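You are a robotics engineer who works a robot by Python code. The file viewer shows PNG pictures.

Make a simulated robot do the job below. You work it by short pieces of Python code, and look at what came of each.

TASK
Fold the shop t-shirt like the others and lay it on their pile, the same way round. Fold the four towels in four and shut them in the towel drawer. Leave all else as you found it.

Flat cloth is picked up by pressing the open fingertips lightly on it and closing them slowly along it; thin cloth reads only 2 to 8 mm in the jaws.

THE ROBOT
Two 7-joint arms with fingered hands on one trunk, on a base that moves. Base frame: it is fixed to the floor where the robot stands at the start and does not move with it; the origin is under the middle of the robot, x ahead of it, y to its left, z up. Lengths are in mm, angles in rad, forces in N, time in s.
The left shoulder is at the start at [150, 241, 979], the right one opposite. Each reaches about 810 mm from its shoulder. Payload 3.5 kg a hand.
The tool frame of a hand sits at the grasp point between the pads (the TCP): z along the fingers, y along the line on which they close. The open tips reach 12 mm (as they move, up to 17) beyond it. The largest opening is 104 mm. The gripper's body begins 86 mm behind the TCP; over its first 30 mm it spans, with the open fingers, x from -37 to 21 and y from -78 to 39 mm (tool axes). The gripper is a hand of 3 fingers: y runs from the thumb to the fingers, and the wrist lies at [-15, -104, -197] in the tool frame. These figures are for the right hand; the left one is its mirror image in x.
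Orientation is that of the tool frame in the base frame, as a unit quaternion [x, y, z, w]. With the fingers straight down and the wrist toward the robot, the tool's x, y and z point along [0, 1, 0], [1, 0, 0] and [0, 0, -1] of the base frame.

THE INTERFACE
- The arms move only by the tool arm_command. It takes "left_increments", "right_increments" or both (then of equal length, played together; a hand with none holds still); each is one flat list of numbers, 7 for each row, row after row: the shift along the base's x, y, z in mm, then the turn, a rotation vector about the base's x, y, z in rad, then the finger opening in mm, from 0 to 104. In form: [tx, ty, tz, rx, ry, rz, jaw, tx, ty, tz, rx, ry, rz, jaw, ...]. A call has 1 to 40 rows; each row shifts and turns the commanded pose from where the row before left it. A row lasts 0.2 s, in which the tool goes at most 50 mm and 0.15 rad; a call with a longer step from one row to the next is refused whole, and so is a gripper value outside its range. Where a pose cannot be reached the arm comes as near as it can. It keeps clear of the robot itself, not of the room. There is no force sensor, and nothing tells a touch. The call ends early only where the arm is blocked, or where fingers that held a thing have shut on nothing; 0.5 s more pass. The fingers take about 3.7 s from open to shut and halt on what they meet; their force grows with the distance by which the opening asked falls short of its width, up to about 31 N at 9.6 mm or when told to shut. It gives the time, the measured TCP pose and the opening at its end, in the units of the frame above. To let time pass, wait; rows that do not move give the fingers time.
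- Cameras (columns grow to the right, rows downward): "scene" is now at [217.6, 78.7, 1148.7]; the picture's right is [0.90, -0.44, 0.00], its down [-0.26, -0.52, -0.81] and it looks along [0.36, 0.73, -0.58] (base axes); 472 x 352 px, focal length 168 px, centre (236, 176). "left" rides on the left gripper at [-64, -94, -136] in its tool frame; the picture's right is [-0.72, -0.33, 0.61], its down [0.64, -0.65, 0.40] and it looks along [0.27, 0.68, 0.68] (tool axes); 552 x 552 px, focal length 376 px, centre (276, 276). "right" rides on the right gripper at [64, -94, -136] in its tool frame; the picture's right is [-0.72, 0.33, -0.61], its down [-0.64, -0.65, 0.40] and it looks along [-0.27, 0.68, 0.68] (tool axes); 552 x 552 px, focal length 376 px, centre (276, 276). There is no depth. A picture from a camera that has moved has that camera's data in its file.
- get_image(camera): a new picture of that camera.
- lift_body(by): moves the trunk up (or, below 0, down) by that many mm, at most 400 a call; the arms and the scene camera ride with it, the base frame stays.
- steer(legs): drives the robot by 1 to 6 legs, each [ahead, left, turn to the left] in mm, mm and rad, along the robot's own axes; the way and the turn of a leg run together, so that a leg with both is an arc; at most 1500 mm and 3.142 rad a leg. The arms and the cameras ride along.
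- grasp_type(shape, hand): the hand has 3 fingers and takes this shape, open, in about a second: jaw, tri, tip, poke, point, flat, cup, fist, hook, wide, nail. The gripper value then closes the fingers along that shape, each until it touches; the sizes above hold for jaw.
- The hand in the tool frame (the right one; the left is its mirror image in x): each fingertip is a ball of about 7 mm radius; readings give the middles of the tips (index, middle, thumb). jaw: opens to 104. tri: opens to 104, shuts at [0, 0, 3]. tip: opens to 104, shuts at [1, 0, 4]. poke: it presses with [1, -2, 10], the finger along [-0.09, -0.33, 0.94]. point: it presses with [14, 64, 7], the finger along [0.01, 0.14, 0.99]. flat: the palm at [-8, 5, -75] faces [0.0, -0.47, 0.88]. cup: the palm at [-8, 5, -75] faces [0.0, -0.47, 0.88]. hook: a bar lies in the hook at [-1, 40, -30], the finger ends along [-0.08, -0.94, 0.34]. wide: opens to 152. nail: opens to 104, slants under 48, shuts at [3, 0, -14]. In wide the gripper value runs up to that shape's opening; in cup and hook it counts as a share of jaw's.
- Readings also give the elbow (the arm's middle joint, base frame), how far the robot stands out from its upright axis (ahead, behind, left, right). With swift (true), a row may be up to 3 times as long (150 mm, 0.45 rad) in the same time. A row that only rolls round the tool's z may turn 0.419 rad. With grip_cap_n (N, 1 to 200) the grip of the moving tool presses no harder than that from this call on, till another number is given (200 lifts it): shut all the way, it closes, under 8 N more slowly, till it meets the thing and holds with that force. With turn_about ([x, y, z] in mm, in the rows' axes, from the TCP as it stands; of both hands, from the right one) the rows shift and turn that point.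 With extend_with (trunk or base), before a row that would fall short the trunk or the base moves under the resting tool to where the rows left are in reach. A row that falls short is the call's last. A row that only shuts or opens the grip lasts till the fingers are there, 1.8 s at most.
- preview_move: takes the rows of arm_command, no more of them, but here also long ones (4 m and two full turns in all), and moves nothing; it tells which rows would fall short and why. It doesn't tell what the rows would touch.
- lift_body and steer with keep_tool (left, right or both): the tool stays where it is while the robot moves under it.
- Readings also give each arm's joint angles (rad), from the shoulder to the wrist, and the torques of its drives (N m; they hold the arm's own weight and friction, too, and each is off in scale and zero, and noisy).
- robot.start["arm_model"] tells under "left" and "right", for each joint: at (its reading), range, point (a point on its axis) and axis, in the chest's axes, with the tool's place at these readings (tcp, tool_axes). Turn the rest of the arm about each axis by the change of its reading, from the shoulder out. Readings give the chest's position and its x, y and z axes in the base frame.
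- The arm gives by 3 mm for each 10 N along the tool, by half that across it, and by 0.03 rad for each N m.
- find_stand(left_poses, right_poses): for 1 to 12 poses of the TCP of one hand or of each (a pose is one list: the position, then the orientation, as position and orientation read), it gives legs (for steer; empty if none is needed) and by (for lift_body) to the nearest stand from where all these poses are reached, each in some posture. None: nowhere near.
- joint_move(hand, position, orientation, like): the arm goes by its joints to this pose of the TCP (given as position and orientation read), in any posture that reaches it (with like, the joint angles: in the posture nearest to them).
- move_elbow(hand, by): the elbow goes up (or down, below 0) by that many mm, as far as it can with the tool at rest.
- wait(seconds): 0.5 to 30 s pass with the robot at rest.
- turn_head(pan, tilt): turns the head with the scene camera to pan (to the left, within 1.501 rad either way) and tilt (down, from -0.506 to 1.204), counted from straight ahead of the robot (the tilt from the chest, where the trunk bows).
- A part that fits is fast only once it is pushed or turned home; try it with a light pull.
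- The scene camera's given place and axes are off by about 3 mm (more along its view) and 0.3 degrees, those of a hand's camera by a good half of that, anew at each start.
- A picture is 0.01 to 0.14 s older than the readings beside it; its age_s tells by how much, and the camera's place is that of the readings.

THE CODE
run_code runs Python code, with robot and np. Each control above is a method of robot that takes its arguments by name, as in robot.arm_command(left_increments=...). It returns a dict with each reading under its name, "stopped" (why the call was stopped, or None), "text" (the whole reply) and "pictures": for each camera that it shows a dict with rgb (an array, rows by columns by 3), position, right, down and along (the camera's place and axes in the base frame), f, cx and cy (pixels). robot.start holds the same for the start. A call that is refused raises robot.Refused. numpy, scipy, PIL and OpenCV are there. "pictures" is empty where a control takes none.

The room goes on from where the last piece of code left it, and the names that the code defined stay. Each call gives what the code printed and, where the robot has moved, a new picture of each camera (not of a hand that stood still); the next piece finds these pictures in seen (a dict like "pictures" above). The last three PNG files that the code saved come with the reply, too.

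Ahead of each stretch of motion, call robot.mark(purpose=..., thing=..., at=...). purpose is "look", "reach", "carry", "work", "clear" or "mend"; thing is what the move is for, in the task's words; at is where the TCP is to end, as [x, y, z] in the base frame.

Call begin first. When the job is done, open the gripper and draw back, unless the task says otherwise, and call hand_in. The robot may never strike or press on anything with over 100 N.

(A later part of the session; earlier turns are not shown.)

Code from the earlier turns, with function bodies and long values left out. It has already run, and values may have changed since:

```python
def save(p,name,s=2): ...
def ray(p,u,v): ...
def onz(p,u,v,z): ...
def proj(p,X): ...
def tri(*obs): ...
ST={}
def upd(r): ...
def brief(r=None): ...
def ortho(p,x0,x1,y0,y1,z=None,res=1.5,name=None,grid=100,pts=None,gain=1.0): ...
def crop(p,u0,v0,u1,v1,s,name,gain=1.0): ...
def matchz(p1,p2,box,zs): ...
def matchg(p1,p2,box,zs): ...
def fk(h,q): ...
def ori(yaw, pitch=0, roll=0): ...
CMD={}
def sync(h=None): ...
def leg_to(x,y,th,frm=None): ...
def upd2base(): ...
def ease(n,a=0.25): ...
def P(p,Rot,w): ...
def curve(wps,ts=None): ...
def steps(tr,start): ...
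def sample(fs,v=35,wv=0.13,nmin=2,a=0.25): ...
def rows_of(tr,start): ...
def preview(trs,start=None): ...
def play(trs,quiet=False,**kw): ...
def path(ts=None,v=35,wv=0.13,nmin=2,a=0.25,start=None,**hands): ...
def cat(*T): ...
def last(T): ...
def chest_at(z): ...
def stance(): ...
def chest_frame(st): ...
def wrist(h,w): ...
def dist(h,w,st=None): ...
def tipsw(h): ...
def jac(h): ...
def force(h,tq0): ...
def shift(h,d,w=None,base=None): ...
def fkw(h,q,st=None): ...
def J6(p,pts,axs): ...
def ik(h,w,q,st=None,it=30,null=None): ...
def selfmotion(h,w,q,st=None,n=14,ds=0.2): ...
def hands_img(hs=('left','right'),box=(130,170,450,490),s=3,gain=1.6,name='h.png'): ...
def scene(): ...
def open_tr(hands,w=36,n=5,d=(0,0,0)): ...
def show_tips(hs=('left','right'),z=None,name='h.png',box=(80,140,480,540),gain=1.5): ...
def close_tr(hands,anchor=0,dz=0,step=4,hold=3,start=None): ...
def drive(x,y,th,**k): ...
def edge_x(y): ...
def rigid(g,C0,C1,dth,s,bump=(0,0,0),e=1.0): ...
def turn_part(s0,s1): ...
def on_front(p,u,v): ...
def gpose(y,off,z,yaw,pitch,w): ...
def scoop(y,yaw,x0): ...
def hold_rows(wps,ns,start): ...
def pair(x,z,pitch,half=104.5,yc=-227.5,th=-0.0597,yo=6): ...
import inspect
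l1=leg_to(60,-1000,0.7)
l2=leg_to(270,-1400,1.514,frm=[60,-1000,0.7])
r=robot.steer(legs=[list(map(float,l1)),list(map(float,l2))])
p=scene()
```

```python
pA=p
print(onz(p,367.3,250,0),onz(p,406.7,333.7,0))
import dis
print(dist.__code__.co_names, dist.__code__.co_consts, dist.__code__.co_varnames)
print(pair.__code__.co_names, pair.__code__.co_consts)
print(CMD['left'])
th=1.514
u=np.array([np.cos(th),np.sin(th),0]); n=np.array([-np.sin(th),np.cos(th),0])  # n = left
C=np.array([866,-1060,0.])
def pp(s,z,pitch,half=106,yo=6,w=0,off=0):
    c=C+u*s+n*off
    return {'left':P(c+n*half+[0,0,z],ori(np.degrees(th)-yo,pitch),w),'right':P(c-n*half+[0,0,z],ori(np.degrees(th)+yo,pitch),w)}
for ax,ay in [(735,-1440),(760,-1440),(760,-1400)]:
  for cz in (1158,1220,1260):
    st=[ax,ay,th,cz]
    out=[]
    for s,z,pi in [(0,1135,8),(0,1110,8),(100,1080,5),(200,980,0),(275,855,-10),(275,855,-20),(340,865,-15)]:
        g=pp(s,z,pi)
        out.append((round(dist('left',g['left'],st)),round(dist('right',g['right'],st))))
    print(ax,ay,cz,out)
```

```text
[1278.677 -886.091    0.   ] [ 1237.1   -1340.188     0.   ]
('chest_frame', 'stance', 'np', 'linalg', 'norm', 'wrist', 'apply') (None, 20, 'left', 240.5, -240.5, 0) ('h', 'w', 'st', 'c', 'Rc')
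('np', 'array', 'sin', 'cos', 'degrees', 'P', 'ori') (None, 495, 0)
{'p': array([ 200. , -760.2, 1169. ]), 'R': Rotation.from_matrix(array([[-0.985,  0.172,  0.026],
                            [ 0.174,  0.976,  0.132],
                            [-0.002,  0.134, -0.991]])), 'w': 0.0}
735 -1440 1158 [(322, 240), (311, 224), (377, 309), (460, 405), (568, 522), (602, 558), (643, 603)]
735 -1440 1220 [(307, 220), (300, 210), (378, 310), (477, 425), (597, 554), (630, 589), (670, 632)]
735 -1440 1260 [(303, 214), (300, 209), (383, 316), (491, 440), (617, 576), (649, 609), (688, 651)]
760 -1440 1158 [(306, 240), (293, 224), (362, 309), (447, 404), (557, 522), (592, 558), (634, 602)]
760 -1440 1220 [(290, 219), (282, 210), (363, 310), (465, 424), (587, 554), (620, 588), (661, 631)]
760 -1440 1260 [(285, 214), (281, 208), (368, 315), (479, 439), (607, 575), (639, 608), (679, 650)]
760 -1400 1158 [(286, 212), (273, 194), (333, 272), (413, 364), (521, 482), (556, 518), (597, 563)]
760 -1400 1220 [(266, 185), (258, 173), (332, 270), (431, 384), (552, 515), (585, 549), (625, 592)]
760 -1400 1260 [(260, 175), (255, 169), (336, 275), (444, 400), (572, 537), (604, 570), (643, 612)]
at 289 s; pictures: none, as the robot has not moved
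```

```python
r=drive(765,-1466,1.514)
print(r['stopped'] if isinstance(r,dict) else r); print(stance()); brief()
p=scene(); pB=p
crop(p,100,0,420,300,3,'s0.png',1.3)
ortho(p,600,1150,-1200,-600,z=838,res=0.8,name='o.png',grid=100,gain=1.4)
```

```text
left [ 690.8 -829.2 1168.8] [0.082 0.994 0.067 0.006] w 6.9 q [1.669, 0.23, -0.717, 1.414, 0.686, -1.792, 0.607] el [491.0, -1071.0, 1155.0]
right [ 902.4 -843.2 1169.7] [-0.023  0.997  0.071 -0.003] w 4.7 q [1.646, 0.218, -0.679, 1.435, 0.646, -1.813, 0.592] el [1070.0, -1104.0, 1149.0]
base [762.1, -1467.6, 1.518] chest [  763.1 -1405.4  1158. ] t 291.6
stance [  759.598 -1466.098     1.513  1158.   ]
None
[  759.598 -1466.098     1.513  1158.   ]
left [ 690.8 -829.2 1168.8] [0.082 0.994 0.067 0.006] w 6.9 q [1.669, 0.23, -0.717, 1.414, 0.686, -1.792, 0.607] el [491.0, -1071.0, 1155.0]
right [ 902.4 -843.2 1169.7] [-0.023  0.997  0.071 -0.003] w 4.7 q [1.646, 0.218, -0.679, 1.435, 0.646, -1.813, 0.592] el [1070.0, -1104.0, 1149.0]
base [762.1, -1467.6, 1.518] chest [  763.1 -1405.4  1158. ] t 291.6
at 292 s; pictures: scene, right, left, s0.png, o.png
```

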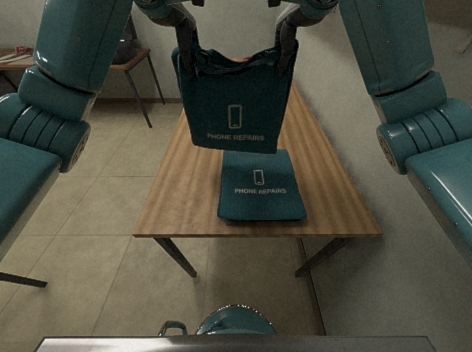

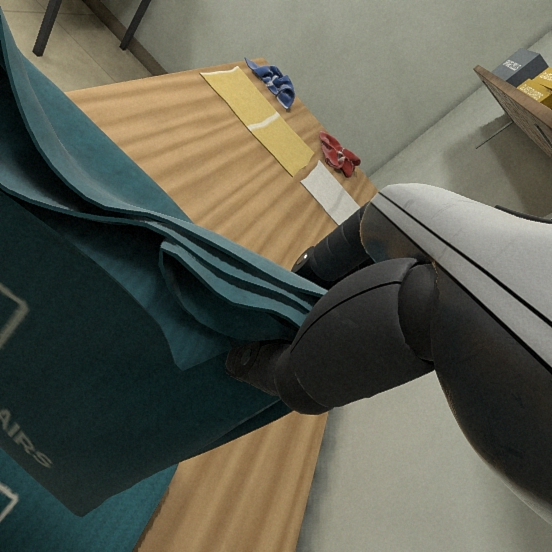

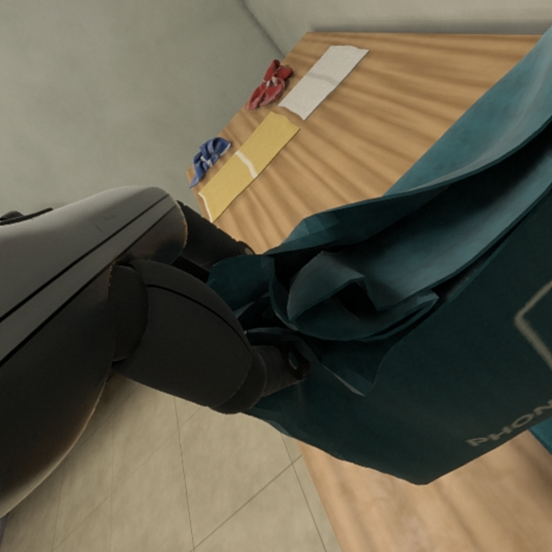

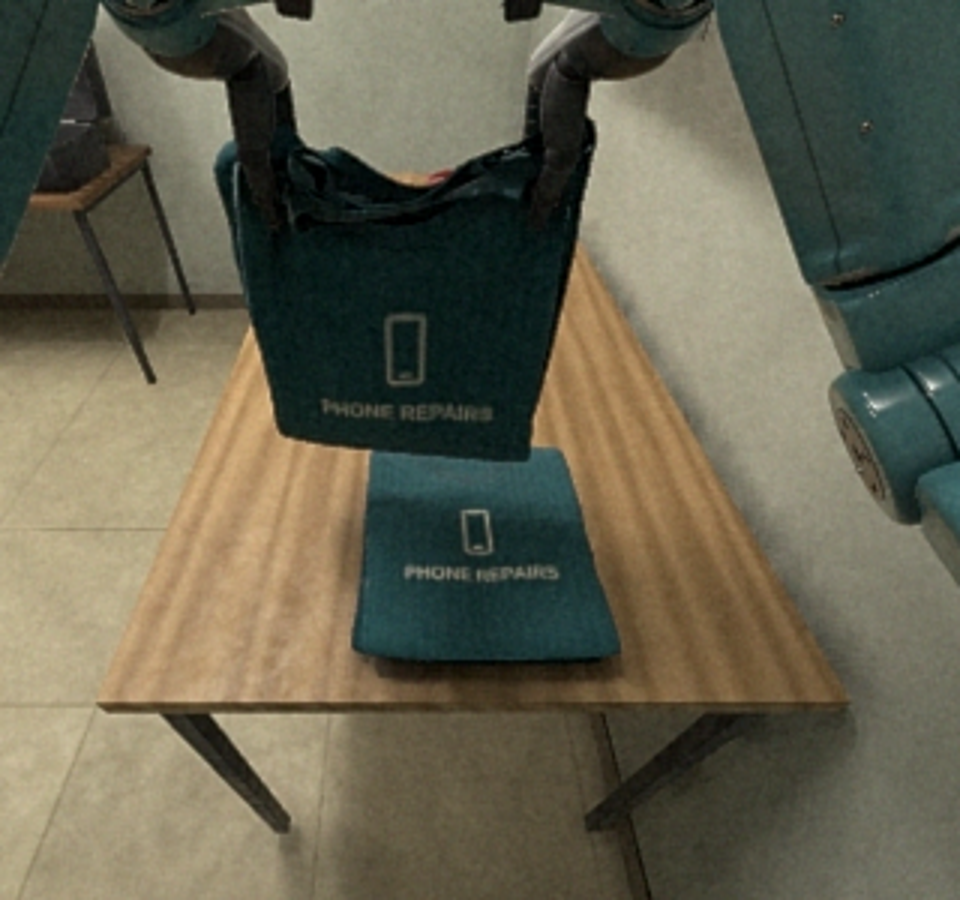

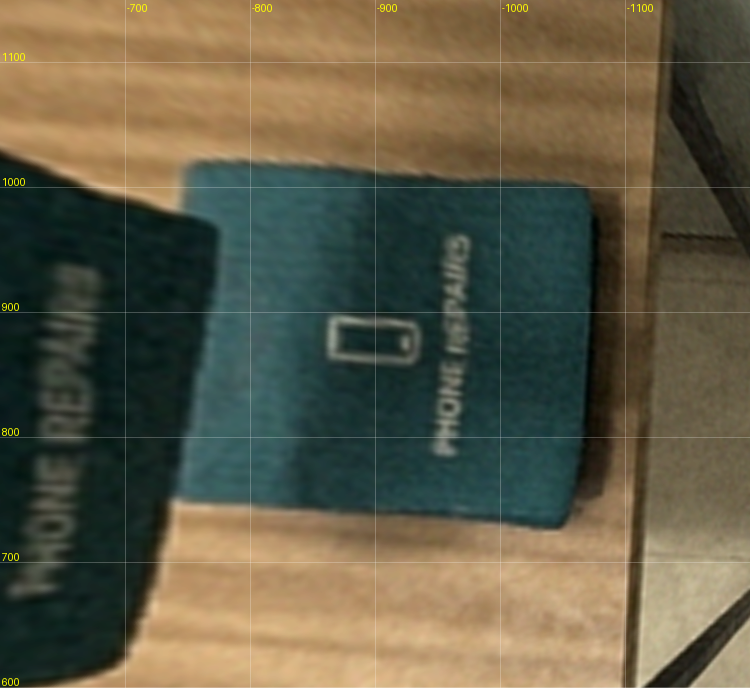

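```python
L=seen['left']; Rr=seen['right']
print(tri((pB,193.3,145),(L,422,484)))
print(tri((pB,276,153.3),(Rr,82,514)))
print(ST['left']['p'],ST['right']['p'])
for uv in [(235,116.5),(236,137)]:
    print(onz(pB,*uv,980))
```

```text
(array([ 648. , -821.6,  936.5]), [array([-0.1, -0. ]), array([ 0.2, -0.1])])
(array([ 931.2, -871.4,  927.1]), [array([-0.2,  0. ]), array([0.5, 0.5])])
[ 690.8 -829.2 1168.8] [ 902.4 -843.2 1169.7]
[ 800.389 -715.803  980.   ]
[ 796.631 -844.132  980.   ]
at 292 s; pictures: none, as the robot has not moved
```

```python
crop(pB,180,90,300,170,8,'s0.png',2.0)
crop(L,380,280,552,520,4,'l.png',2.5)
crop(Rr,0,280,200,540,4,'r.png',2.5)
```

```text
at 292 s; pictures: s0.png, l.png, r.png
```

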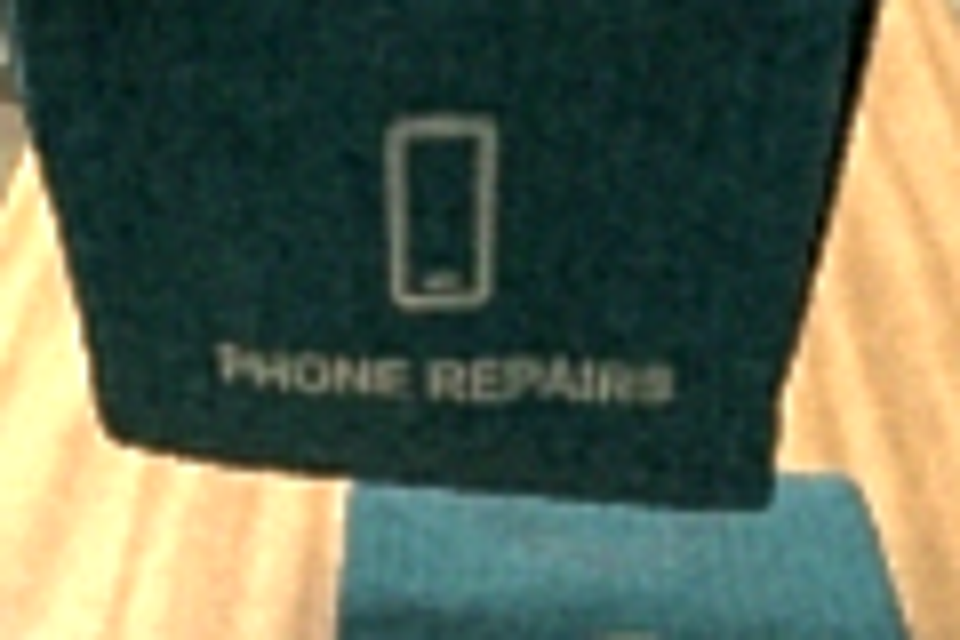

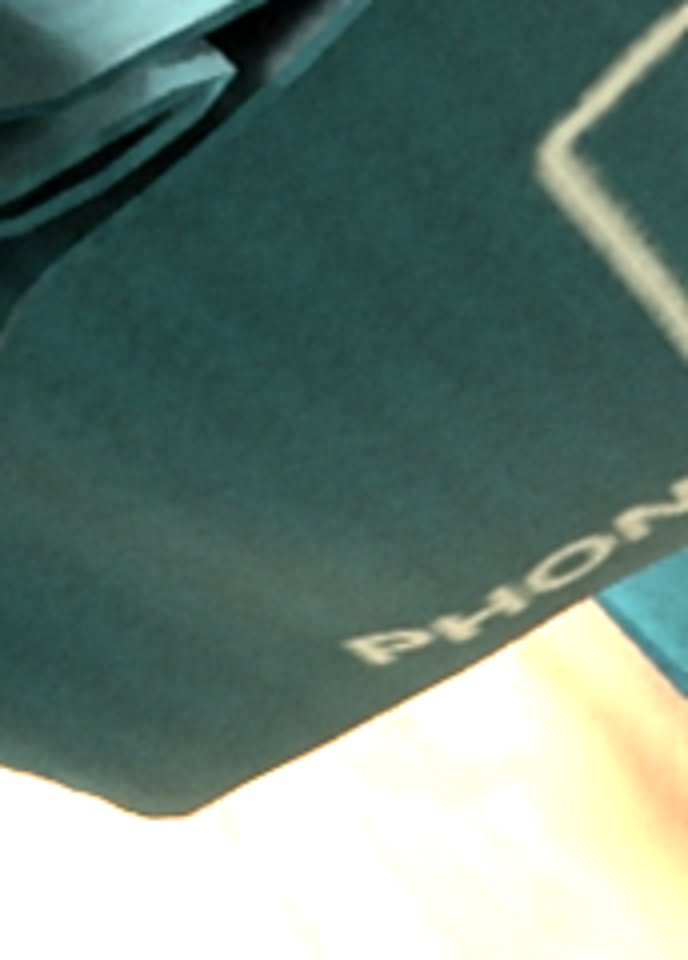

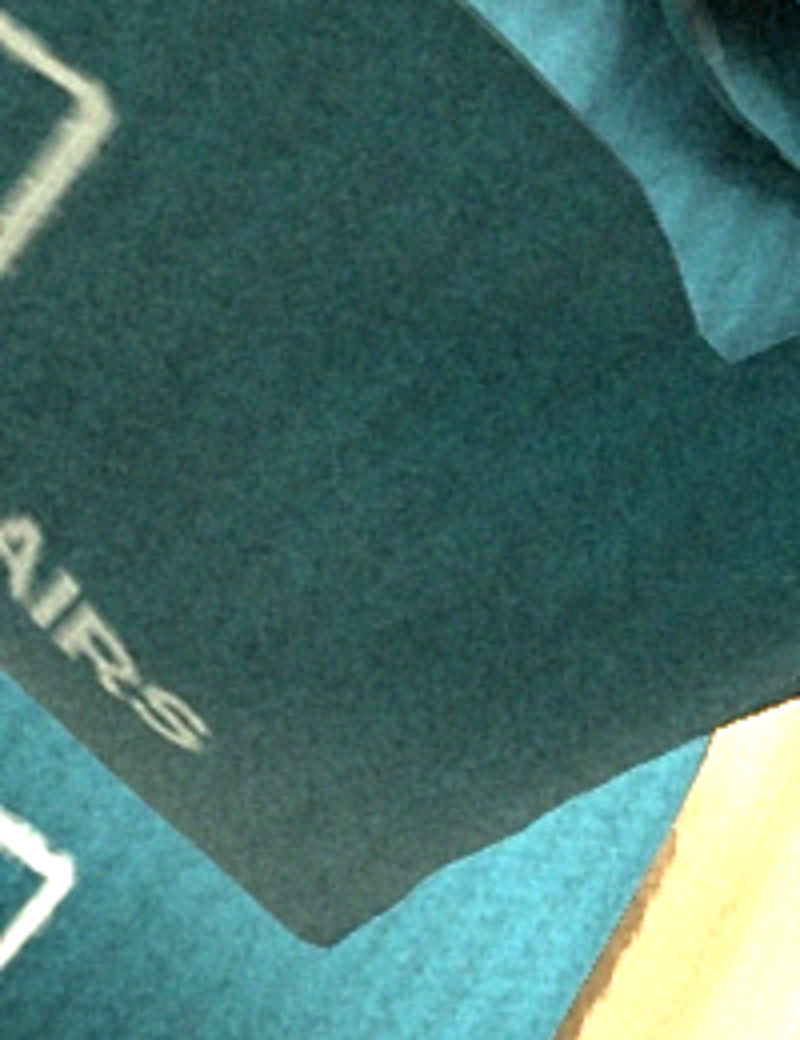

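```python
print('P',tri((pB,180+222/8,90+362/8),(L,380+362/4,280+652/4)))
print('S',tri((pB,180+672/8,90+386/8),(Rr,203/4,280+740/4)))
print('iconTL',tri((pB,180+395/8,90+125/8),(L,380+555/4,280+160/4)))
print('iconTR',tri((pB,180+490/8,90+125/8),(Rr,98/4,280+115/4)))
print('BL',tri((pB,180+112/8,90+438/8),(L,380+165/4,280+818/4)))
print('BR',tri((pB,180+768/8,90+506/8),(Rr,325/4,280+946/4)))
```

```text
P (array([ 706.7, -841.7,  988.8]), [array([ 0.2, -0. ]), array([-0.5,  0.6])])
S (array([ 880.7, -874.5,  993.7]), [array([-0.3, -0. ]), array([0.9, 1. ])])
iconTL (array([ 778. , -850.8, 1088.6]), [array([-0.,  0.]), array([ 0.2, -0.2])])
iconTR (array([ 810.1, -851.6, 1088.3]), [array([-0.2, -0.1]), array([0.6, 0.9])])
BL (array([ 649.2, -822.1,  938.1]), [array([-0.5, -0. ]), array([ 1.6, -1.3])])
BR (array([ 930.8, -873.3,  929.1]), [array([-0., -0.]), array([0.1, 0.1])])
at 292 s; pictures: none, as the robot has not moved
```

```python
def pp2(c,z,th,pitch,half=106,yo=6,w=0):
    n=np.array([-np.sin(th),np.cos(th),0]); c=np.array([c[0],c[1],z],float)
    return {'left':P(c+n*half,ori(np.degrees(th)-yo,pitch),w),'right':P(c-n*half,ori(np.degrees(th)+yo,pitch),w)}
g=pp2((850,-935),1160,1.514+0.5,6)
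T=path(left=[g['left']],right=[g['right']],v=22,wv=0.08)
print(len(T['left'])); print(preview(T))
print([round(dist(h,g[h])) for h in g])
```

```text
10
preview(10 rows,k=1): every row is in reach
True
[418, 454]
at 292 s; pictures: scene
```

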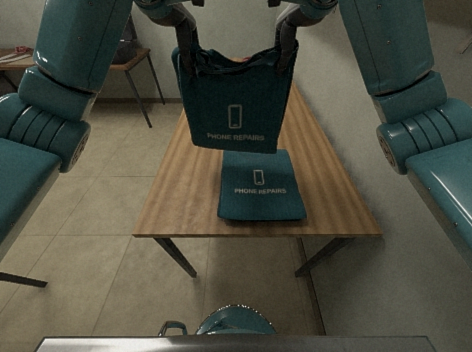

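```python
robot.mark(purpose="carry", thing="folded t-shirt to its pile", at=[850,-935,1160])
play(T)
robot.wait(seconds=0.6)
p=scene(); pC=p
crop(p,150,40,350,240,5,'s0.png',1.8)
```

```text
left p [ 755.1 -981.1 1161. ] err [ 0.9 -0.6  1. ] rot 0.006 w 6.5 tips [[-7.4, 11.0, 2.6], [10.7, 10.9, 3.8], [1.9, -5.6, 1.8]] 
   q [2.161, 0.192, -1.377, 1.737, 1.286, -2.018, 1.785] tq [12.07, 1.27, 5.08, -2.24, -0.67, -0.3, 0.13] el [511.0, -1098.0, 1283.0]
right p [ 945.5 -890.2 1159.6] err [-0.3 -0.7 -0.4] rot 0.007 w 4.4 tips [[5.8, 9.6, 4.5], [-11.4, 8.0, 3.2], [4.6, -9.0, 2.3]] 
   q [1.548, 0.415, -0.522, 1.553, 1.065, -1.778, 0.161] tq [14.85, 2.83, 5.32, 1.09, -0.16, 0.55, 0.03] el [1130.0, -1125.0, 1124.9]
at 296 s; pictures: scene, right, left, s0.png
```

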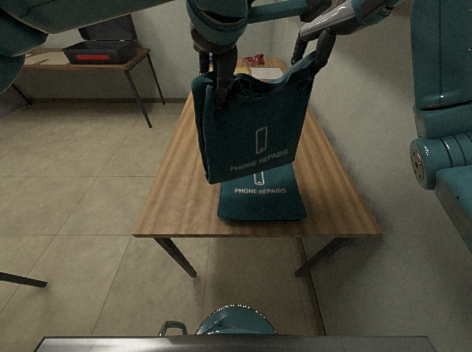

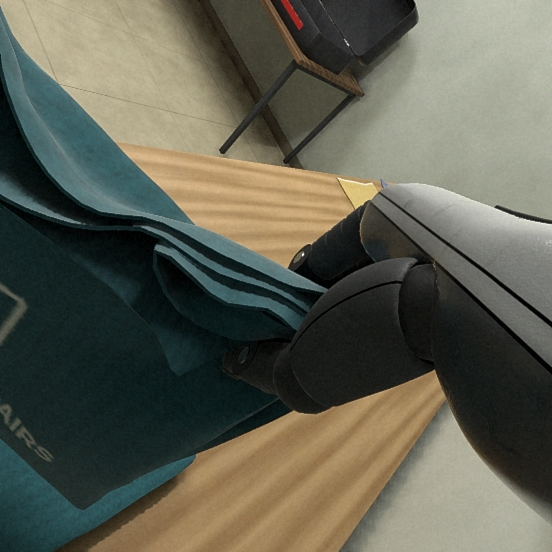

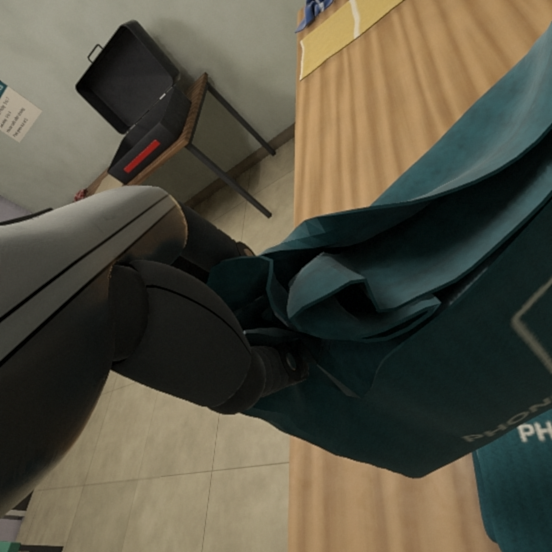

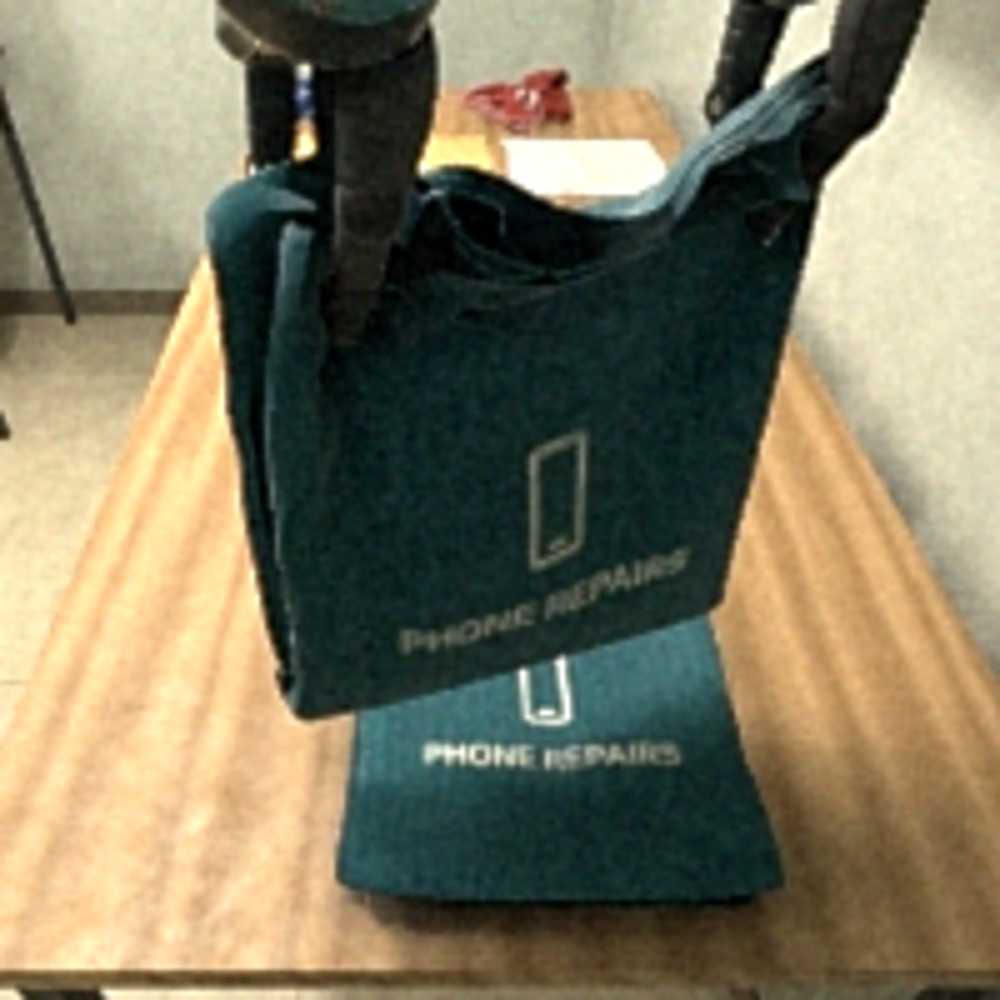

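```python
L=seen['left']; Rr=seen['right']
crop(pC,190,140,240,195,18,'s0.png',2.5)
BL=tri((pC,150+300/5,40+718/5),(L,418,478)); print(BL)
BR=tri((pC,150+720/5,40+608/5),(Rr,84,510)); print(BR)
B=BL[0]; nb=np.array([np.cos(2.014-0.12),np.sin(2.014-0.12),0])
for d,dz in [(0,0),(20,0),(45,0),(45,-20),(70,0),(20,-20),(20,-40)]:
    uv=proj(pC,B+nb*d+[0,0,dz]); print(d,dz,(np.array(uv)[:2]-[190,140])*18)
print(pC['position'])
```

```text
(array([ 714.8, -998.9,  936.2]), [array([0.3, 0.2]), array([-1.3, -0.4])])
(array([ 986.8, -904.9,  917.5]), [array([-0., -0.]), array([0. , 0.1])])
0 0 [366.005 787.647]
20 0 [331.302 697.398]
45 0 [290.293 590.751]
45 -20 [305.821 669.503]
70 0 [251.701 490.389]
20 -20 [346.075 775.354]
20 -40 [359.992 848.786]
[  769.6 -1299.8  1308.7]
at 296 s; pictures: s0.png
```

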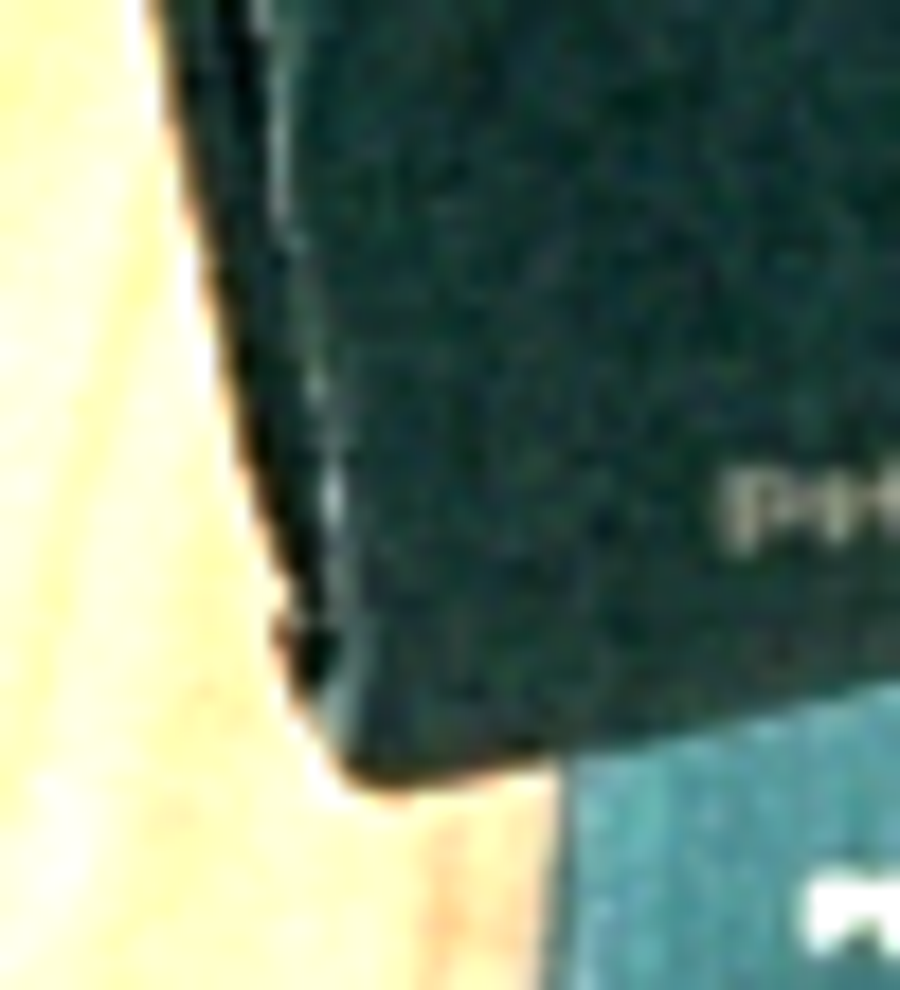

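```python
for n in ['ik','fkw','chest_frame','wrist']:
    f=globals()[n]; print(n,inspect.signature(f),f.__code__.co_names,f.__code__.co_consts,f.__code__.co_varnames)
am=robot.start['arm_model']
print(am['right'] if not isinstance(am['right'],dict) else am['right'].keys())
print(am['right'])
```

```text
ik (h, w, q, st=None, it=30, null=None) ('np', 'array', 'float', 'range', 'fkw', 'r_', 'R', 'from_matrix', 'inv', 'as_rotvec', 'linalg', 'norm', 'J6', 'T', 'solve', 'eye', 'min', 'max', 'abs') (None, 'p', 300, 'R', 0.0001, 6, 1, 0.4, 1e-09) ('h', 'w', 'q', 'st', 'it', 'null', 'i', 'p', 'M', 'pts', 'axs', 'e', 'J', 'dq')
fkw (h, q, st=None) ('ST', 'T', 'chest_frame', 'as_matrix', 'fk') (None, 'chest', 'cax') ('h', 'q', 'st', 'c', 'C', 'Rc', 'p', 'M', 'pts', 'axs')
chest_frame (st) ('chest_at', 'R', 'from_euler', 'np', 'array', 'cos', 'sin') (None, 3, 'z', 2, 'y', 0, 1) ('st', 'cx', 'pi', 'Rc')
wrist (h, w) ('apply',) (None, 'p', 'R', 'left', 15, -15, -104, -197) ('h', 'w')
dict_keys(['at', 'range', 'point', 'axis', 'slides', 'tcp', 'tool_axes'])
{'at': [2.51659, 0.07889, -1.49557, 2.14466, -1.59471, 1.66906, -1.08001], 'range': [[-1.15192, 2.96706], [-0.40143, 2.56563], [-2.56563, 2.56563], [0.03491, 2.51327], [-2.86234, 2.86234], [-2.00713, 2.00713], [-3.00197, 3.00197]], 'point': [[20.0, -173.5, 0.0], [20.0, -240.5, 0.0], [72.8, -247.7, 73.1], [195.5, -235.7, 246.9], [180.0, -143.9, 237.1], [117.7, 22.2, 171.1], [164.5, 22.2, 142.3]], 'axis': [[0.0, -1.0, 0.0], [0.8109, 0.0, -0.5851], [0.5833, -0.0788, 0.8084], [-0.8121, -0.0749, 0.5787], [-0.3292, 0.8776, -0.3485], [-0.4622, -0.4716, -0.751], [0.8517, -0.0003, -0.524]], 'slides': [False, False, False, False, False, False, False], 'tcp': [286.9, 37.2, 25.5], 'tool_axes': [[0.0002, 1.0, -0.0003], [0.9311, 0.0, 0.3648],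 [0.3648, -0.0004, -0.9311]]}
at 296 s; pictures: none, as the robot has not moved
```

```python
from scipy.optimize import least_squares
from scipy.spatial.transform import Rotation as R
RNG={h:np.array(am[h]['range']) for h in ('left','right')}
o=fkw('right',np.array(ST['right']['q']),stance()); print([type(x) for x in o], o[0], o[2][3] )
def sols(h,w,st,n=14,seed=0):
    """feasible postures (q6<0 branch) over the swivel: list of (elbow, margin, q)"""
    out=[]
    for q3 in np.linspace(-2.2,0.8,n):
        def res(x):
            q=np.r_[x[:2],q3,x[2:]]
            p,M,pts,axs=fkw(h,q,st)
            return np.r_[(p-w['p'])/300,(R.from_matrix(M)*w['R'].inv()).as_rotvec()]
        x0=np.array([1.4,0.4,1.6,0.7,-1.6,0.6])
        s=least_squares(res,x0,max_nfev=60)
        if s.cost>1e-6: continue
        q=np.r_[s.x[:2],q3,s.x[2:]]
        m=np.min(np.minimum(q-RNG[h][:,0],RNG[h][:,1]-q))
        p,M,pts,axs=fkw(h,q,st)
        out.append((np.array(pts[3]),m,q))
    return out
th=1.514
for cz in (1250,1350,1450):
  for pitch in (-5,8,20):
    g=pp2((862,-1112),1075,th,pitch)
    st=[760,-1466,th,cz]
    print(cz,pitch,[round(dist(h,g[h],st)) for h in g])
    for h in g:
        S=[s for s in sols(h,g[h],st) if s[1]>0.03]
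        print('   ',h,[(int(s[0][0]),int(s[0][2]),round(s[1],2)) for s in S])
```

```text
[<class 'numpy.ndarray'>, <class 'numpy.ndarray'>, <class 'numpy.ndarray'>, <class 'numpy.ndarray'>] [ 945.399 -890.172 1159.538] [ 1129.299 -1125.087  1125.234]
1250 -5 [294, 224]
    left [(525, 1474, np.float64(0.23)), (483, 1410, np.float64(0.23)), (464, 1342, np.float64(0.23)), (461, 1271, np.float64(0.23)), (474, 1198, np.float64(0.04))]
    right []
1250 8 [258, 178]
    left [(502, 1404, np.float64(0.08)), (478, 1321, np.float64(0.08)), (475, 1238, np.float64(0.08))]
    right []
1250 20 [233, 145]
    left []
    right []
1350 -5 [313, 249]
    left [(516, 1455, np.float64(0.31)), (477, 1384, np.float64(0.31)), (458, 1315, np.float64(0.31)), (453, 1250, np.float64(0.25)), (463, 1189, np.float64(0.1)), (638, 1075, np.float64(0.06))]
    right [(1238, 1390, np.float64(0.05)), (1249, 1353, np.float64(0.05)), (1254, 1321, np.float64(0.05)), (1254, 1290, np.float64(0.05)), (1250, 1259, np.float64(0.05)), (1242, 1225, np.float64(0.05)), (1225, 1186, np.float64(0.05)), (1191, 1139, np.float64(0.05)), (1122, 1086, np.float64(0.04))]
1350 8 [286, 217]
    left [(527, 1426, np.float64(0.19)), (482, 1344, np.float64(0.19)), (460, 1271, np.float64(0.19)), (455, 1204, np.float64(0.13)), (465, 1144, np.float64(0.07)), (495, 1091, np.float64(0.07)), (556, 1057, np.float64(0.18))]
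    right []
1350 20 [274, 203]
    left [(531, 1370, np.float64(0.15)), (483, 1285, np.float64(0.14)), (460, 1214, np.float64(0.09)), (453, 1153, np.float64(0.1)), (463, 1101, np.float64(0.15)), (494, 1061, np.float64(0.15)), (559, 1048, np.float64(0.15))]
    right []
1450 -5 [353, 298]
    left [(504, 1434, np.float64(0.37)), (470, 1374, np.float64(0.47)), (452, 1320, np.float64(0.47)), (447, 1270, np.float64(0.39)), (455, 1226, np.float64(0.32)), (477, 1187, np.float64(0.29)), (520, 1159, np.float64(0.3)), (590, 1155, np.float64(0.23))]
    right [(1226, 1418, np.float64(0.24)), (1237, 1386, np.float64(0.24)), (1242, 1358, np.float64(0.24)), (1242, 1330, np.float64(0.24)), (1237, 1303, np.float64(0.24)), (1227, 1274, np.float64(0.24)), (1208, 1241, np.float64(0.24)), (1172, 1204, np.float64(0.24)), (1108, 1166, np.float64(0.24)), (1004, 1146, np.float64(0.24))]
1450 8 [336, 279]
    left [(501, 1393, np.float64(0.37)), (465, 1333, np.float64(0.4)), (446, 1281, np.float64(0.38)), (441, 1236, np.float64(0.37)), (448, 1197, np.float64(0.39)), (471, 1166, np.float64(0.4)), (516, 1147, np.float64(0.4)), (593, 1157, np.float64(0.21))]
    right [(1235, 1388, np.float64(0.17)), (1244, 1361, np.float64(0.17)), (1248, 1336, np.float64(0.17)), (1248, 1314, np.float64(0.17)), (1244, 1291, np.float64(0.17)), (1234, 1266, np.float64(0.17)), (1216, 1238, np.float64(0.17)), (1182, 1206, np.float64(0.17)), (1118, 1171, np.float64(0.17)), (1009, 1152, np.float64(0.17))]
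1450 20 [334, 280]
    left [(496, 1343, np.float64(0.29)), (460, 1289, np.float64(0.3)), (440, 1245, np.float64(0.35)), (435, 1207, np.float64(0.39)), (442, 1177, np.float64(0.39)), (464, 1155, np.float64(0.39)), (508, 1147, np.float64(0.39)), (584, 1166, np.float64(0.23))]
    right [(1237, 1357, np.float64(0.17)), (1246, 1335, np.float64(0.17)), (1249, 1315, np.float64(0.17)), (1249, 1297, np.float64(0.17)), (1244, 1279, np.float64(0.17)), (1235, 1259, np.float64(0.17)), (1217, 1236, np.float64(0.17)), (1184, 1210, np.float64(0.17)), (1122, 1182, np.float64(0.17)), (1015, 1166, np.float64(0.17)), (892, 1182, np.float64(0.04))]
at 296 s; pictures: none, as the robot has not moved
```

```python
C=np.array([865,-1064.]); u2=np.array([np.cos(th),np.sin(th)])
keys=[(-50,1075,-5),(20,1100,0),(140,1060,0),(275,860,0)]
res=[]
for ax in (500,560,620,680):
  for ay in (-1460,-1420,-1380,-1340):
    for hd in (1.514,1.3,1.1,0.9):
      for cz in (1160,1220,1280):
        st=[ax,ay,hd,cz]
        D=np.array([[dist(h,pp2(C+u2*s,z,th,pi)[h],st) for h in ('left','right')] for s,z,pi in keys])
        res.append((min(D.min()-270,570-D.max()),st,D.round().astype(int).tolist()))
res.sort(key=lambda r:-r[0])
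for r_ in res[:14]: print(round(r_[0]),r_[1],r_[2])
```

```text
18 [500, -1340, 1.1, 1160] [[425, 318], [431, 359], [449, 436], [514, 552]]
12 [620, -1340, 0.9, 1160] [[283, 285], [285, 336], [295, 430], [372, 558]]
9 [500, -1340, 1.3, 1160] [[455, 291], [465, 327], [491, 396], [561, 508]]
7 [680, -1460, 1.3, 1160] [[313, 277], [346, 331], [414, 431], [524, 563]]
6 [560, -1340, 1.1, 1160] [[369, 276], [375, 321], [394, 405], [466, 527]]
6 [560, -1380, 1.1, 1160] [[367, 303], [379, 350], [410, 440], [490, 564]]
3 [560, -1420, 1.3, 1160] [[407, 294], [428, 341], [476, 430], [567, 553]]
2 [620, -1380, 1.1, 1160] [[312, 272], [325, 323], [360, 418], [448, 546]]
1 [560, -1340, 1.1, 1220] [[360, 271], [366, 316], [396, 412], [497, 559]]
-2 [560, -1380, 1.3, 1160] [[401, 268], [417, 312], [456, 395], [539, 517]]
-4 [620, -1460, 1.3, 1160] [[364, 295], [393, 347], [455, 444], [557, 574]]
-7 [560, -1340, 0.9, 1160] [[336, 316], [338, 364], [348, 453], [416, 577]]
-7 [620, -1380, 1.1, 1220] [[301, 267], [315, 319], [363, 425], [481, 577]]
-7 [620, -1420, 1.3, 1160] [[352, 263], [376, 314], [429, 407], [527, 535]]
at 296 s; pictures: none, as the robot has not moved
```

```python
keys=[(-50,1075,0),(20,1100,0),(275,860,-5)]
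for st in ([560,-1380,1.3,1200],[560,-1380,1.3,1280],[500,-1340,1.2,1200],[500,-1340,1.2,1260],[600,-1450,1.35,1260]):
    print(st)
    for s,z,pi in keys:
        g=pp2(C+u2*s,z,th,pi)
        for h in g:
            S=[x for x in sols(h,g[h],st,n=9) if x[1]>0.03]
            print('  ',s,h,round(dist(h,g[h],st)),[(int(x[0][0]),int(x[0][2]),float(round(x[1],2))) for x in S])
```

```text
[560, -1380, 1.3, 1200]
   -50 left 388 [(504, 1424, 0.09), (522, 1272, 0.06)]
   -50 right 248 [(1100, 1184, 0.05), (1098, 1198, 0.05), (1096, 1213, 0.05), (1091, 1239, 0.05)]
   20 left 411 [(478, 1398, 0.23), (487, 1283, 0.14)]
   20 right 307 [(1107, 1246, 0.28), (1110, 1230, 0.28), (1111, 1217, 0.28), (1112, 1203, 0.28), (1112, 1183, 0.28), (1107, 1144, 0.28)]
   275 left 570 [(523, 1161, 0.12), (513, 1137, 0.17), (509, 1112, 0.18), (514, 1089, 0.14), (526, 1073, 0.07)]
   275 right 551 [(990, 1179, 0.37), (1000, 1151, 0.74), (1000, 1121, 0.83), (990, 1091, 0.83), (970, 1064, 0.78), (940, 1043, 0.65), (905, 1035, 0.49), (870, 1042, 0.33), (843, 1063, 0.2)]
[560, -1380, 1.3, 1280]
   -50 left 388 [(523, 1393, 0.09)]
   -50 right 253 [(1095, 1270, 0.07), (1095, 1282, 0.07), (1095, 1295, 0.07), (1093, 1317, 0.07)]
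   20 left 409 [(488, 1392, 0.23), (486, 1258, 0.05)]
   20 right 309 [(1105, 1309, 0.29), (1107, 1292, 0.29), (1107, 1278, 0.29), (1107, 1263, 0.29), (1105, 1240, 0.29), (1096, 1196, 0.29), (1035, 1091, 0.19)]
   275 left 610 []
   275 right 594 []
[500, -1340, 1.2, 1200]
   -50 left 431 []
   -50 right 287 [(1025, 1179, 0.2), (1023, 1197, 0.2), (1020, 1216, 0.2), (1013, 1251, 0.2)]
   20 left 443 [(482, 1394, 0.09), (499, 1282, 0.1)]
   20 right 337 [(1043, 1238, 0.34), (1045, 1225, 0.4), (1046, 1214, 0.4), (1047, 1203, 0.4), (1048, 1186, 0.4), (1047, 1152, 0.4), (1018, 1069, 0.1)]
   275 left 566 [(505, 1165, 0.1), (493, 1138, 0.16), (489, 1109, 0.17), (492, 1083, 0.13), (503, 1066, 0.04)]
   275 right 562 [(943, 1171, 0.37), (950, 1147, 0.7), (949, 1122, 0.7), (941, 1097, 0.7), (924, 1076, 0.7), (902, 1060, 0.64), (875, 1053, 0.51), (849, 1059, 0.37), (829, 1075, 0.26)]
[500, -1340, 1.2, 1260]
   -50 left 430 []
   -50 right 290 [(1020, 1245, 0.21), (1019, 1262, 0.21), (1018, 1281, 0.21), (1015, 1313, 0.21), (974, 1065, 0.21), (1018, 1212, 0.21)]
   20 left 440 [(494, 1394, 0.09)]
   20 right 337 [(1040, 1287, 0.37), (1041, 1274, 0.41), (1042, 1262, 0.41), (1042, 1250, 0.41), (1042, 1232, 0.41), (1037, 1195, 0.41), (1002, 1102, 0.27)]
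   275 left 595 []
   275 right 594 []
[600, -1450, 1.35, 1260]
   -50 left 374 [(492, 1375, 0.3)]
   -50 right 269 [(1147, 1285, 0.13), (1148, 1270, 0.13), (1149, 1257, 0.13), (1148, 1243, 0.13), (1147, 1223, 0.13), (1138, 1180, 0.13), (1067, 1061, 0.13)]
   20 left 410 [(503, 1462, 0.2), (465, 1373, 0.4), (463, 1263, 0.2)]
   20 right 334 [(1134, 1329, 0.37), (1140, 1294, 0.39), (1142, 1263, 0.39), (1139, 1231, 0.39), (1130, 1188, 0.39), (1096, 1123, 0.31)]
   275 left 635 []
   275 right 623 []
at 296 s; pictures: none, as the robot has not moved
```

```python
for st in ([620,-1478,1.45,1200],[660,-1478,1.45,1200],[660,-1478,1.35,1200],[620,-1478,1.514,1200],[660,-1478,1.45,1260]):
    print(st)
    for s,z,pi in [(-48,1075,0),(-48,1075,10)]:
        g=pp2(C+u2*s,z,th,pi)
        for h in g:
            S=[x for x in sols(h,g[h],st,n=13) if x[1]>0.0]
            print('  ',s,pi,h,round(dist(h,g[h],st)),[(int(x[0][0]),int(x[0][2]),float(round(x[1],2))) for x in S])
```

```text
[620, -1478, 1.45, 1200]
   -48 0 left 386 [(527, 1451, 0.03), (482, 1411, 0.26), (465, 1340, 0.35), (468, 1253, 0.19)]
   -48 0 right 261 [(1168, 1227, 0.1), (1168, 1221, 0.1), (1169, 1215, 0.1), (1169, 1210, 0.1), (1169, 1205, 0.1), (1169, 1198, 0.1), (1169, 1189, 0.1), (1167, 1174, 0.1), (1161, 1139, 0.1), (1113, 1052, 0.02)]
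   -48 10 left 364 [(497, 1418, 0.2), (477, 1334, 0.31), (480, 1230, 0.05)]
   -48 10 right 229 []
[660, -1478, 1.45, 1200]
   -48 0 left 352 [(531, 1462, 0.05), (485, 1415, 0.38), (468, 1342, 0.47), (471, 1256, 0.19)]
   -48 0 right 245 [(1200, 1260, 0.04), (1203, 1244, 0.04), (1204, 1231, 0.04), (1205, 1218, 0.04), (1204, 1205, 0.04), (1203, 1189, 0.04), (1200, 1168, 0.04), (1191, 1135, 0.04), (1161, 1079, 0.04)]
   -48 10 left 328 [(502, 1421, 0.32), (482, 1336, 0.37), (485, 1234, 0.04)]
   -48 10 right 210 []
[660, -1478, 1.35, 1200]
   -48 0 left 332 [(523, 1463, 0.1), (488, 1411, 0.38), (477, 1339, 0.38), (483, 1257, 0.14)]
   -48 0 right 266 [(1197, 1270, 0.12), (1201, 1247, 0.12), (1203, 1224, 0.12), (1202, 1201, 0.12), (1198, 1174, 0.12), (1189, 1140, 0.12), (1166, 1093, 0.12)]
   -48 10 left 309 [(507, 1417, 0.29), (494, 1333, 0.29)]
   -48 10 right 232 []
[620, -1478, 1.514, 1200]
   -48 0 left 398 [(482, 1413, 0.19), (461, 1341, 0.29), (462, 1253, 0.22)]
   -48 0 right 249 [(1166, 1194, 0.05), (1166, 1198, 0.05), (1166, 1201, 0.05), (1166, 1204, 0.05), (1166, 1207, 0.05), (1166, 1210, 0.05), (1166, 1216, 0.05), (1165, 1227, 0.05), (1133, 1333, 0.05)]
   -48 10 left 375 [(496, 1420, 0.14), (471, 1336, 0.25), (472, 1229, 0.09)]
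   -48 10 right 218 []
[660, -1478, 1.45, 1260]
   -48 0 left 353 [(489, 1409, 0.39), (469, 1323, 0.41), (469, 1233, 0.11)]
   -48 0 right 248 [(1200, 1302, 0.05), (1202, 1285, 0.05), (1202, 1270, 0.05), (1203, 1256, 0.05), (1202, 1242, 0.05), (1200, 1224, 0.05), (1196, 1201, 0.05), (1185, 1165, 0.05), (1152, 1103, 0.05)]
   -48 10 left 332 [(562, 1483, 0.08), (504, 1401, 0.34), (480, 1300, 0.24)]
   -48 10 right 218 []
at 296 s; pictures: none, as the robot has not moved
```

```python
for cz in (1158,1200):
  for st,ks in (([580,-1470,1.36,cz],[(-48,1075,0),(-5,1095,0)]),([587,-1345,1.36,cz],[(200,1000,0),(275,862,-10),(335,870,8)])):
    print(st)
    for s,z,pi in ks:
        g=pp2(C+u2*s,z,th,pi)
        for h in g:
            S=[x for x in sols(h,g[h],st,n=11) if x[1]>0.0]
            print('  ',s,pi,h,round(dist(h,g[h],st)),[(int(x[0][0]),int(x[0][2]),float(round(x[1],2))) for x in S])
```

```text
[580, -1470, 1.36, 1158]
   -48 0 left 405 [(470, 1387, 0.25), (467, 1310, 0.32), (487, 1210, 0.0)]
   -48 0 right 295 [(1130, 1206, 0.2), (1132, 1194, 0.23), (1133, 1184, 0.23), (1134, 1174, 0.23), (1134, 1163, 0.23), (1134, 1148, 0.23), (1131, 1121, 0.23), (1109, 1062, 0.12)]
   -5 0 left 429 [(487, 1412, 0.03), (459, 1374, 0.3), (455, 1306, 0.36), (473, 1224, 0.08)]
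   -5 0 right 337 [(1120, 1244, 0.24), (1126, 1222, 0.4), (1128, 1203, 0.4), (1130, 1184, 0.4), (1129, 1164, 0.4), (1125, 1137, 0.4), (1111, 1098, 0.21)]
[587, -1345, 1.36, 1158]
   200 0 left 453 [(497, 1330, 0.21), (469, 1271, 0.35), (460, 1200, 0.4), (469, 1125, 0.19), (497, 1055, 0.02)]
   200 0 right 382 [(1116, 1236, 0.37), (1123, 1203, 0.6), (1126, 1174, 0.6), (1125, 1146, 0.6), (1121, 1115, 0.6), (1109, 1077, 0.55), (1081, 1029, 0.36), (1021, 980, 0.11)]
   275 -10 left 535 [(511, 1183, 0.2), (494, 1145, 0.27), (486, 1105, 0.3), (489, 1065, 0.28), (502, 1031, 0.21), (524, 1007, 0.1)]
   275 -10 right 490 [(1061, 1186, 0.37), (1072, 1152, 0.67), (1075, 1119, 0.97), (1071, 1085, 0.9), (1059, 1050, 0.77), (1037, 1016, 0.63), (1003, 983, 0.5), (954, 961, 0.38), (899, 957, 0.33), (848, 974, 0.22), (811, 1006, 0.06)]
   335 8 left 533 [(507, 1168, 0.21), (488, 1130, 0.29), (480, 1089, 0.32), (482, 1049, 0.3), (495, 1016, 0.23), (518, 993, 0.11)]
   335 8 right 494 [(1061, 1173, 0.37), (1072, 1140, 0.67), (1074, 1107, 0.97), (1070, 1075, 1.17), (1058, 1041, 1.11), (1037, 1007, 1.0), (1003, 976, 0.86), (956, 954, 0.66), (903, 949, 0.44), (854, 965, 0.24), (817, 995, 0.08)]
[580, -1470, 1.36, 1200]
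   -48 0 left 401 [(514, 1444, 0.01), (477, 1394, 0.24), (471, 1303, 0.31)]
   -48 0 right 291 [(1130, 1225, 0.22), (1131, 1216, 0.22), (1132, 1206, 0.22), (1132, 1195, 0.22), (1131, 1179, 0.22), (1128, 1151, 0.22), (1106, 1088, 0.22)]
   -5 0 left 425 [(494, 1435, 0.12), (464, 1384, 0.3), (457, 1307, 0.36), (472, 1218, 0.06)]
   -5 0 right 333 [(1125, 1250, 0.39), (1127, 1230, 0.39), (1128, 1211, 0.39), (1127, 1190, 0.39), (1123, 1162, 0.39), (1109, 1121, 0.33), (1063, 1061, 0.02)]
[587, -1345, 1.36, 1200]
   200 0 left 460 [(498, 1336, 0.21), (469, 1275, 0.34), (459, 1204, 0.39), (466, 1132, 0.24), (491, 1068, 0.11), (535, 1025, 0.03)]
   200 0 right 392 [(1112, 1263, 0.37), (1119, 1230, 0.65), (1121, 1200, 0.65), (1120, 1170, 0.65), (1114, 1137, 0.65), (1100, 1098, 0.64), (1069, 1051, 0.45), (1009, 1002, 0.23), (919, 982, 0.05), (833, 1008, 0.03)]
   275 -10 left 553 [(520, 1183, 0.15), (506, 1154, 0.22), (499, 1123, 0.24), (501, 1093, 0.23), (510, 1067, 0.17), (527, 1050, 0.08)]
   275 -10 right 511 [(1044, 1202, 0.37), (1055, 1171, 0.67), (1057, 1140, 0.97), (1053, 1108, 0.99), (1041, 1077, 0.86), (1019, 1045, 0.74), (987, 1018, 0.62), (944, 999, 0.53), (897, 997, 0.43), (854, 1011, 0.25), (821, 1037, 0.11)]
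   335 8 left 553 [(516, 1168, 0.17), (502, 1139, 0.23), (495, 1108, 0.25), (496, 1079, 0.24), (505, 1055, 0.18), (522, 1038, 0.09)]
   335 8 right 517 [(1042, 1187, 0.37), (1052, 1158, 0.67), (1055, 1128, 0.97), (1050, 1098, 1.09), (1038, 1068, 1.03), (1017, 1038, 0.94), (986, 1012, 0.8), (946, 994, 0.63), (901, 991, 0.45), (860, 1004, 0.27), (829, 1028, 0.14)]
at 296 s; pictures: none, as the robot has not moved
```

```python
robot.mark(purpose="carry", thing="folded t-shirt to its pile", at=[868,-1112,1078])
drive(580,-1468,1.36)
C=np.array([871,-1064.])
g1=pp2(C+u2*(-50),1150,th,2); g2=pp2(C+u2*(-52),1080,th,0)
# rigid interpolation of the pair on the way
c0=(CMD['left']['p']+CMD['right']['p'])/2; d=CMD['left']['p']-CMD['right']['p']; th0=np.arctan2(-d[0],d[1]); print(c0,th0,np.linalg.norm(d))
gm=pp2((c0[:2]+C+u2*(-50))/2,1160,(th0+th)/2,4)
T=path(left=[gm['left'],g1['left'],g2['left']],right=[gm['right'],g1['right'],g2['right']],v=22,wv=0.08)
print(len(T['left']),preview(T))
```

```text
left [ 651.1 -987.7 1160.7] [-0.094  0.994  0.053 -0.006] w 6.5 q [2.161, 0.19, -1.377, 1.735, 1.285, -2.018, 1.785] el [391.9, -1065.0, 1283.0]
right [ 853.2 -926.4 1160.2] [-0.196  0.979  0.054 -0.011] w 4.4 q [1.545, 0.417, -0.52, 1.559, 1.061, -1.773, 0.159] el [999.0, -1188.0, 1125.0]
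base [582.8, -1468.5, 1.359] chest [  593.8 -1408.4  1158.1] t 298.1
stance [  581.035 -1467.802     1.359  1158.1  ]
[ 752.15 -957.05 1160.45] 1.8652917984818762 211.19268453239573
preview(26 rows,k=1): every row is in reach
26 True
at 298 s; pictures: scene, right, left
```

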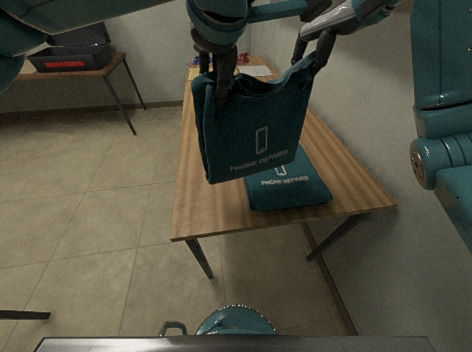

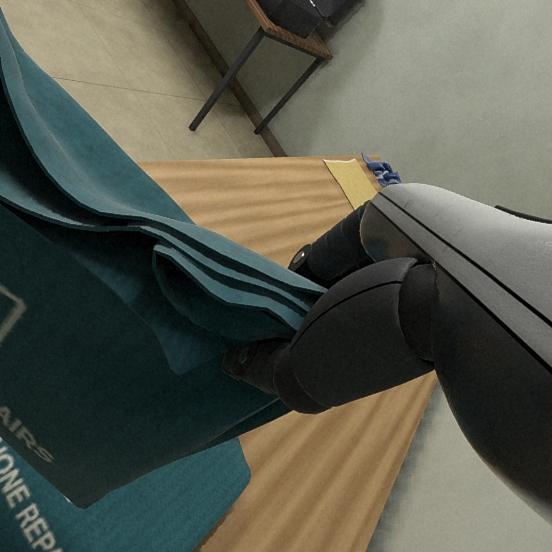

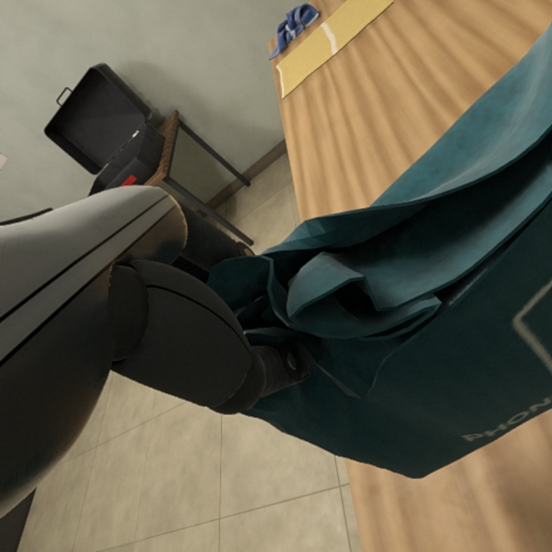

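```python
g1=pp2(C+u2*(-35),1145,th,2); g2=pp2(C+u2*(-52),1108,th,0)
T=path(left=[gm['left'],g1['left'],g2['left']],right=[gm['right'],g1['right'],g2['right']],v=22,wv=0.08)
if preview(T):
    play(T)
    robot.wait(seconds=0.5)
    p=scene(); pD=p
    crop(p,210,70,410,270,5,'s0.png',1.8)
```

```text
preview(22 rows,k=1): every row is in reach
left p [  762.4 -1109.9  1107.5] err [ 0.2 -0.  -0.5] rot 0.004 w 6.4 tips [[-7.4, 11.0, 2.6], [10.0, 9.7, 3.4], [1.3, -7.2, 1.7]] 
   q [2.393, -0.096, -1.583, 1.742, 1.585, -1.588, 1.876] tq [9.42, 4.5, 4.66, -3.51, -0.55, -0.36, 0.14] el [469.0, -1119.0, 1335.0]
right p [  973.7 -1121.8  1107.5] err [-0.2  0.1 -0.5] rot 0.007 w 3.8 tips [[5.8, 9.6, 4.5], [-11.4, 8.0, 3.2], [5.3, -9.2, 3.4]] 
   q [1.374, 1.316, -0.552, 2.236, 1.532, -1.616, 0.595] tq [6.58, 3.53, 4.23, -1.07, -0.4, 0.38, 0.03] el [1134.0, -1409.0, 1145.0]
at 305 s; pictures: scene, right, left, s0.png
```

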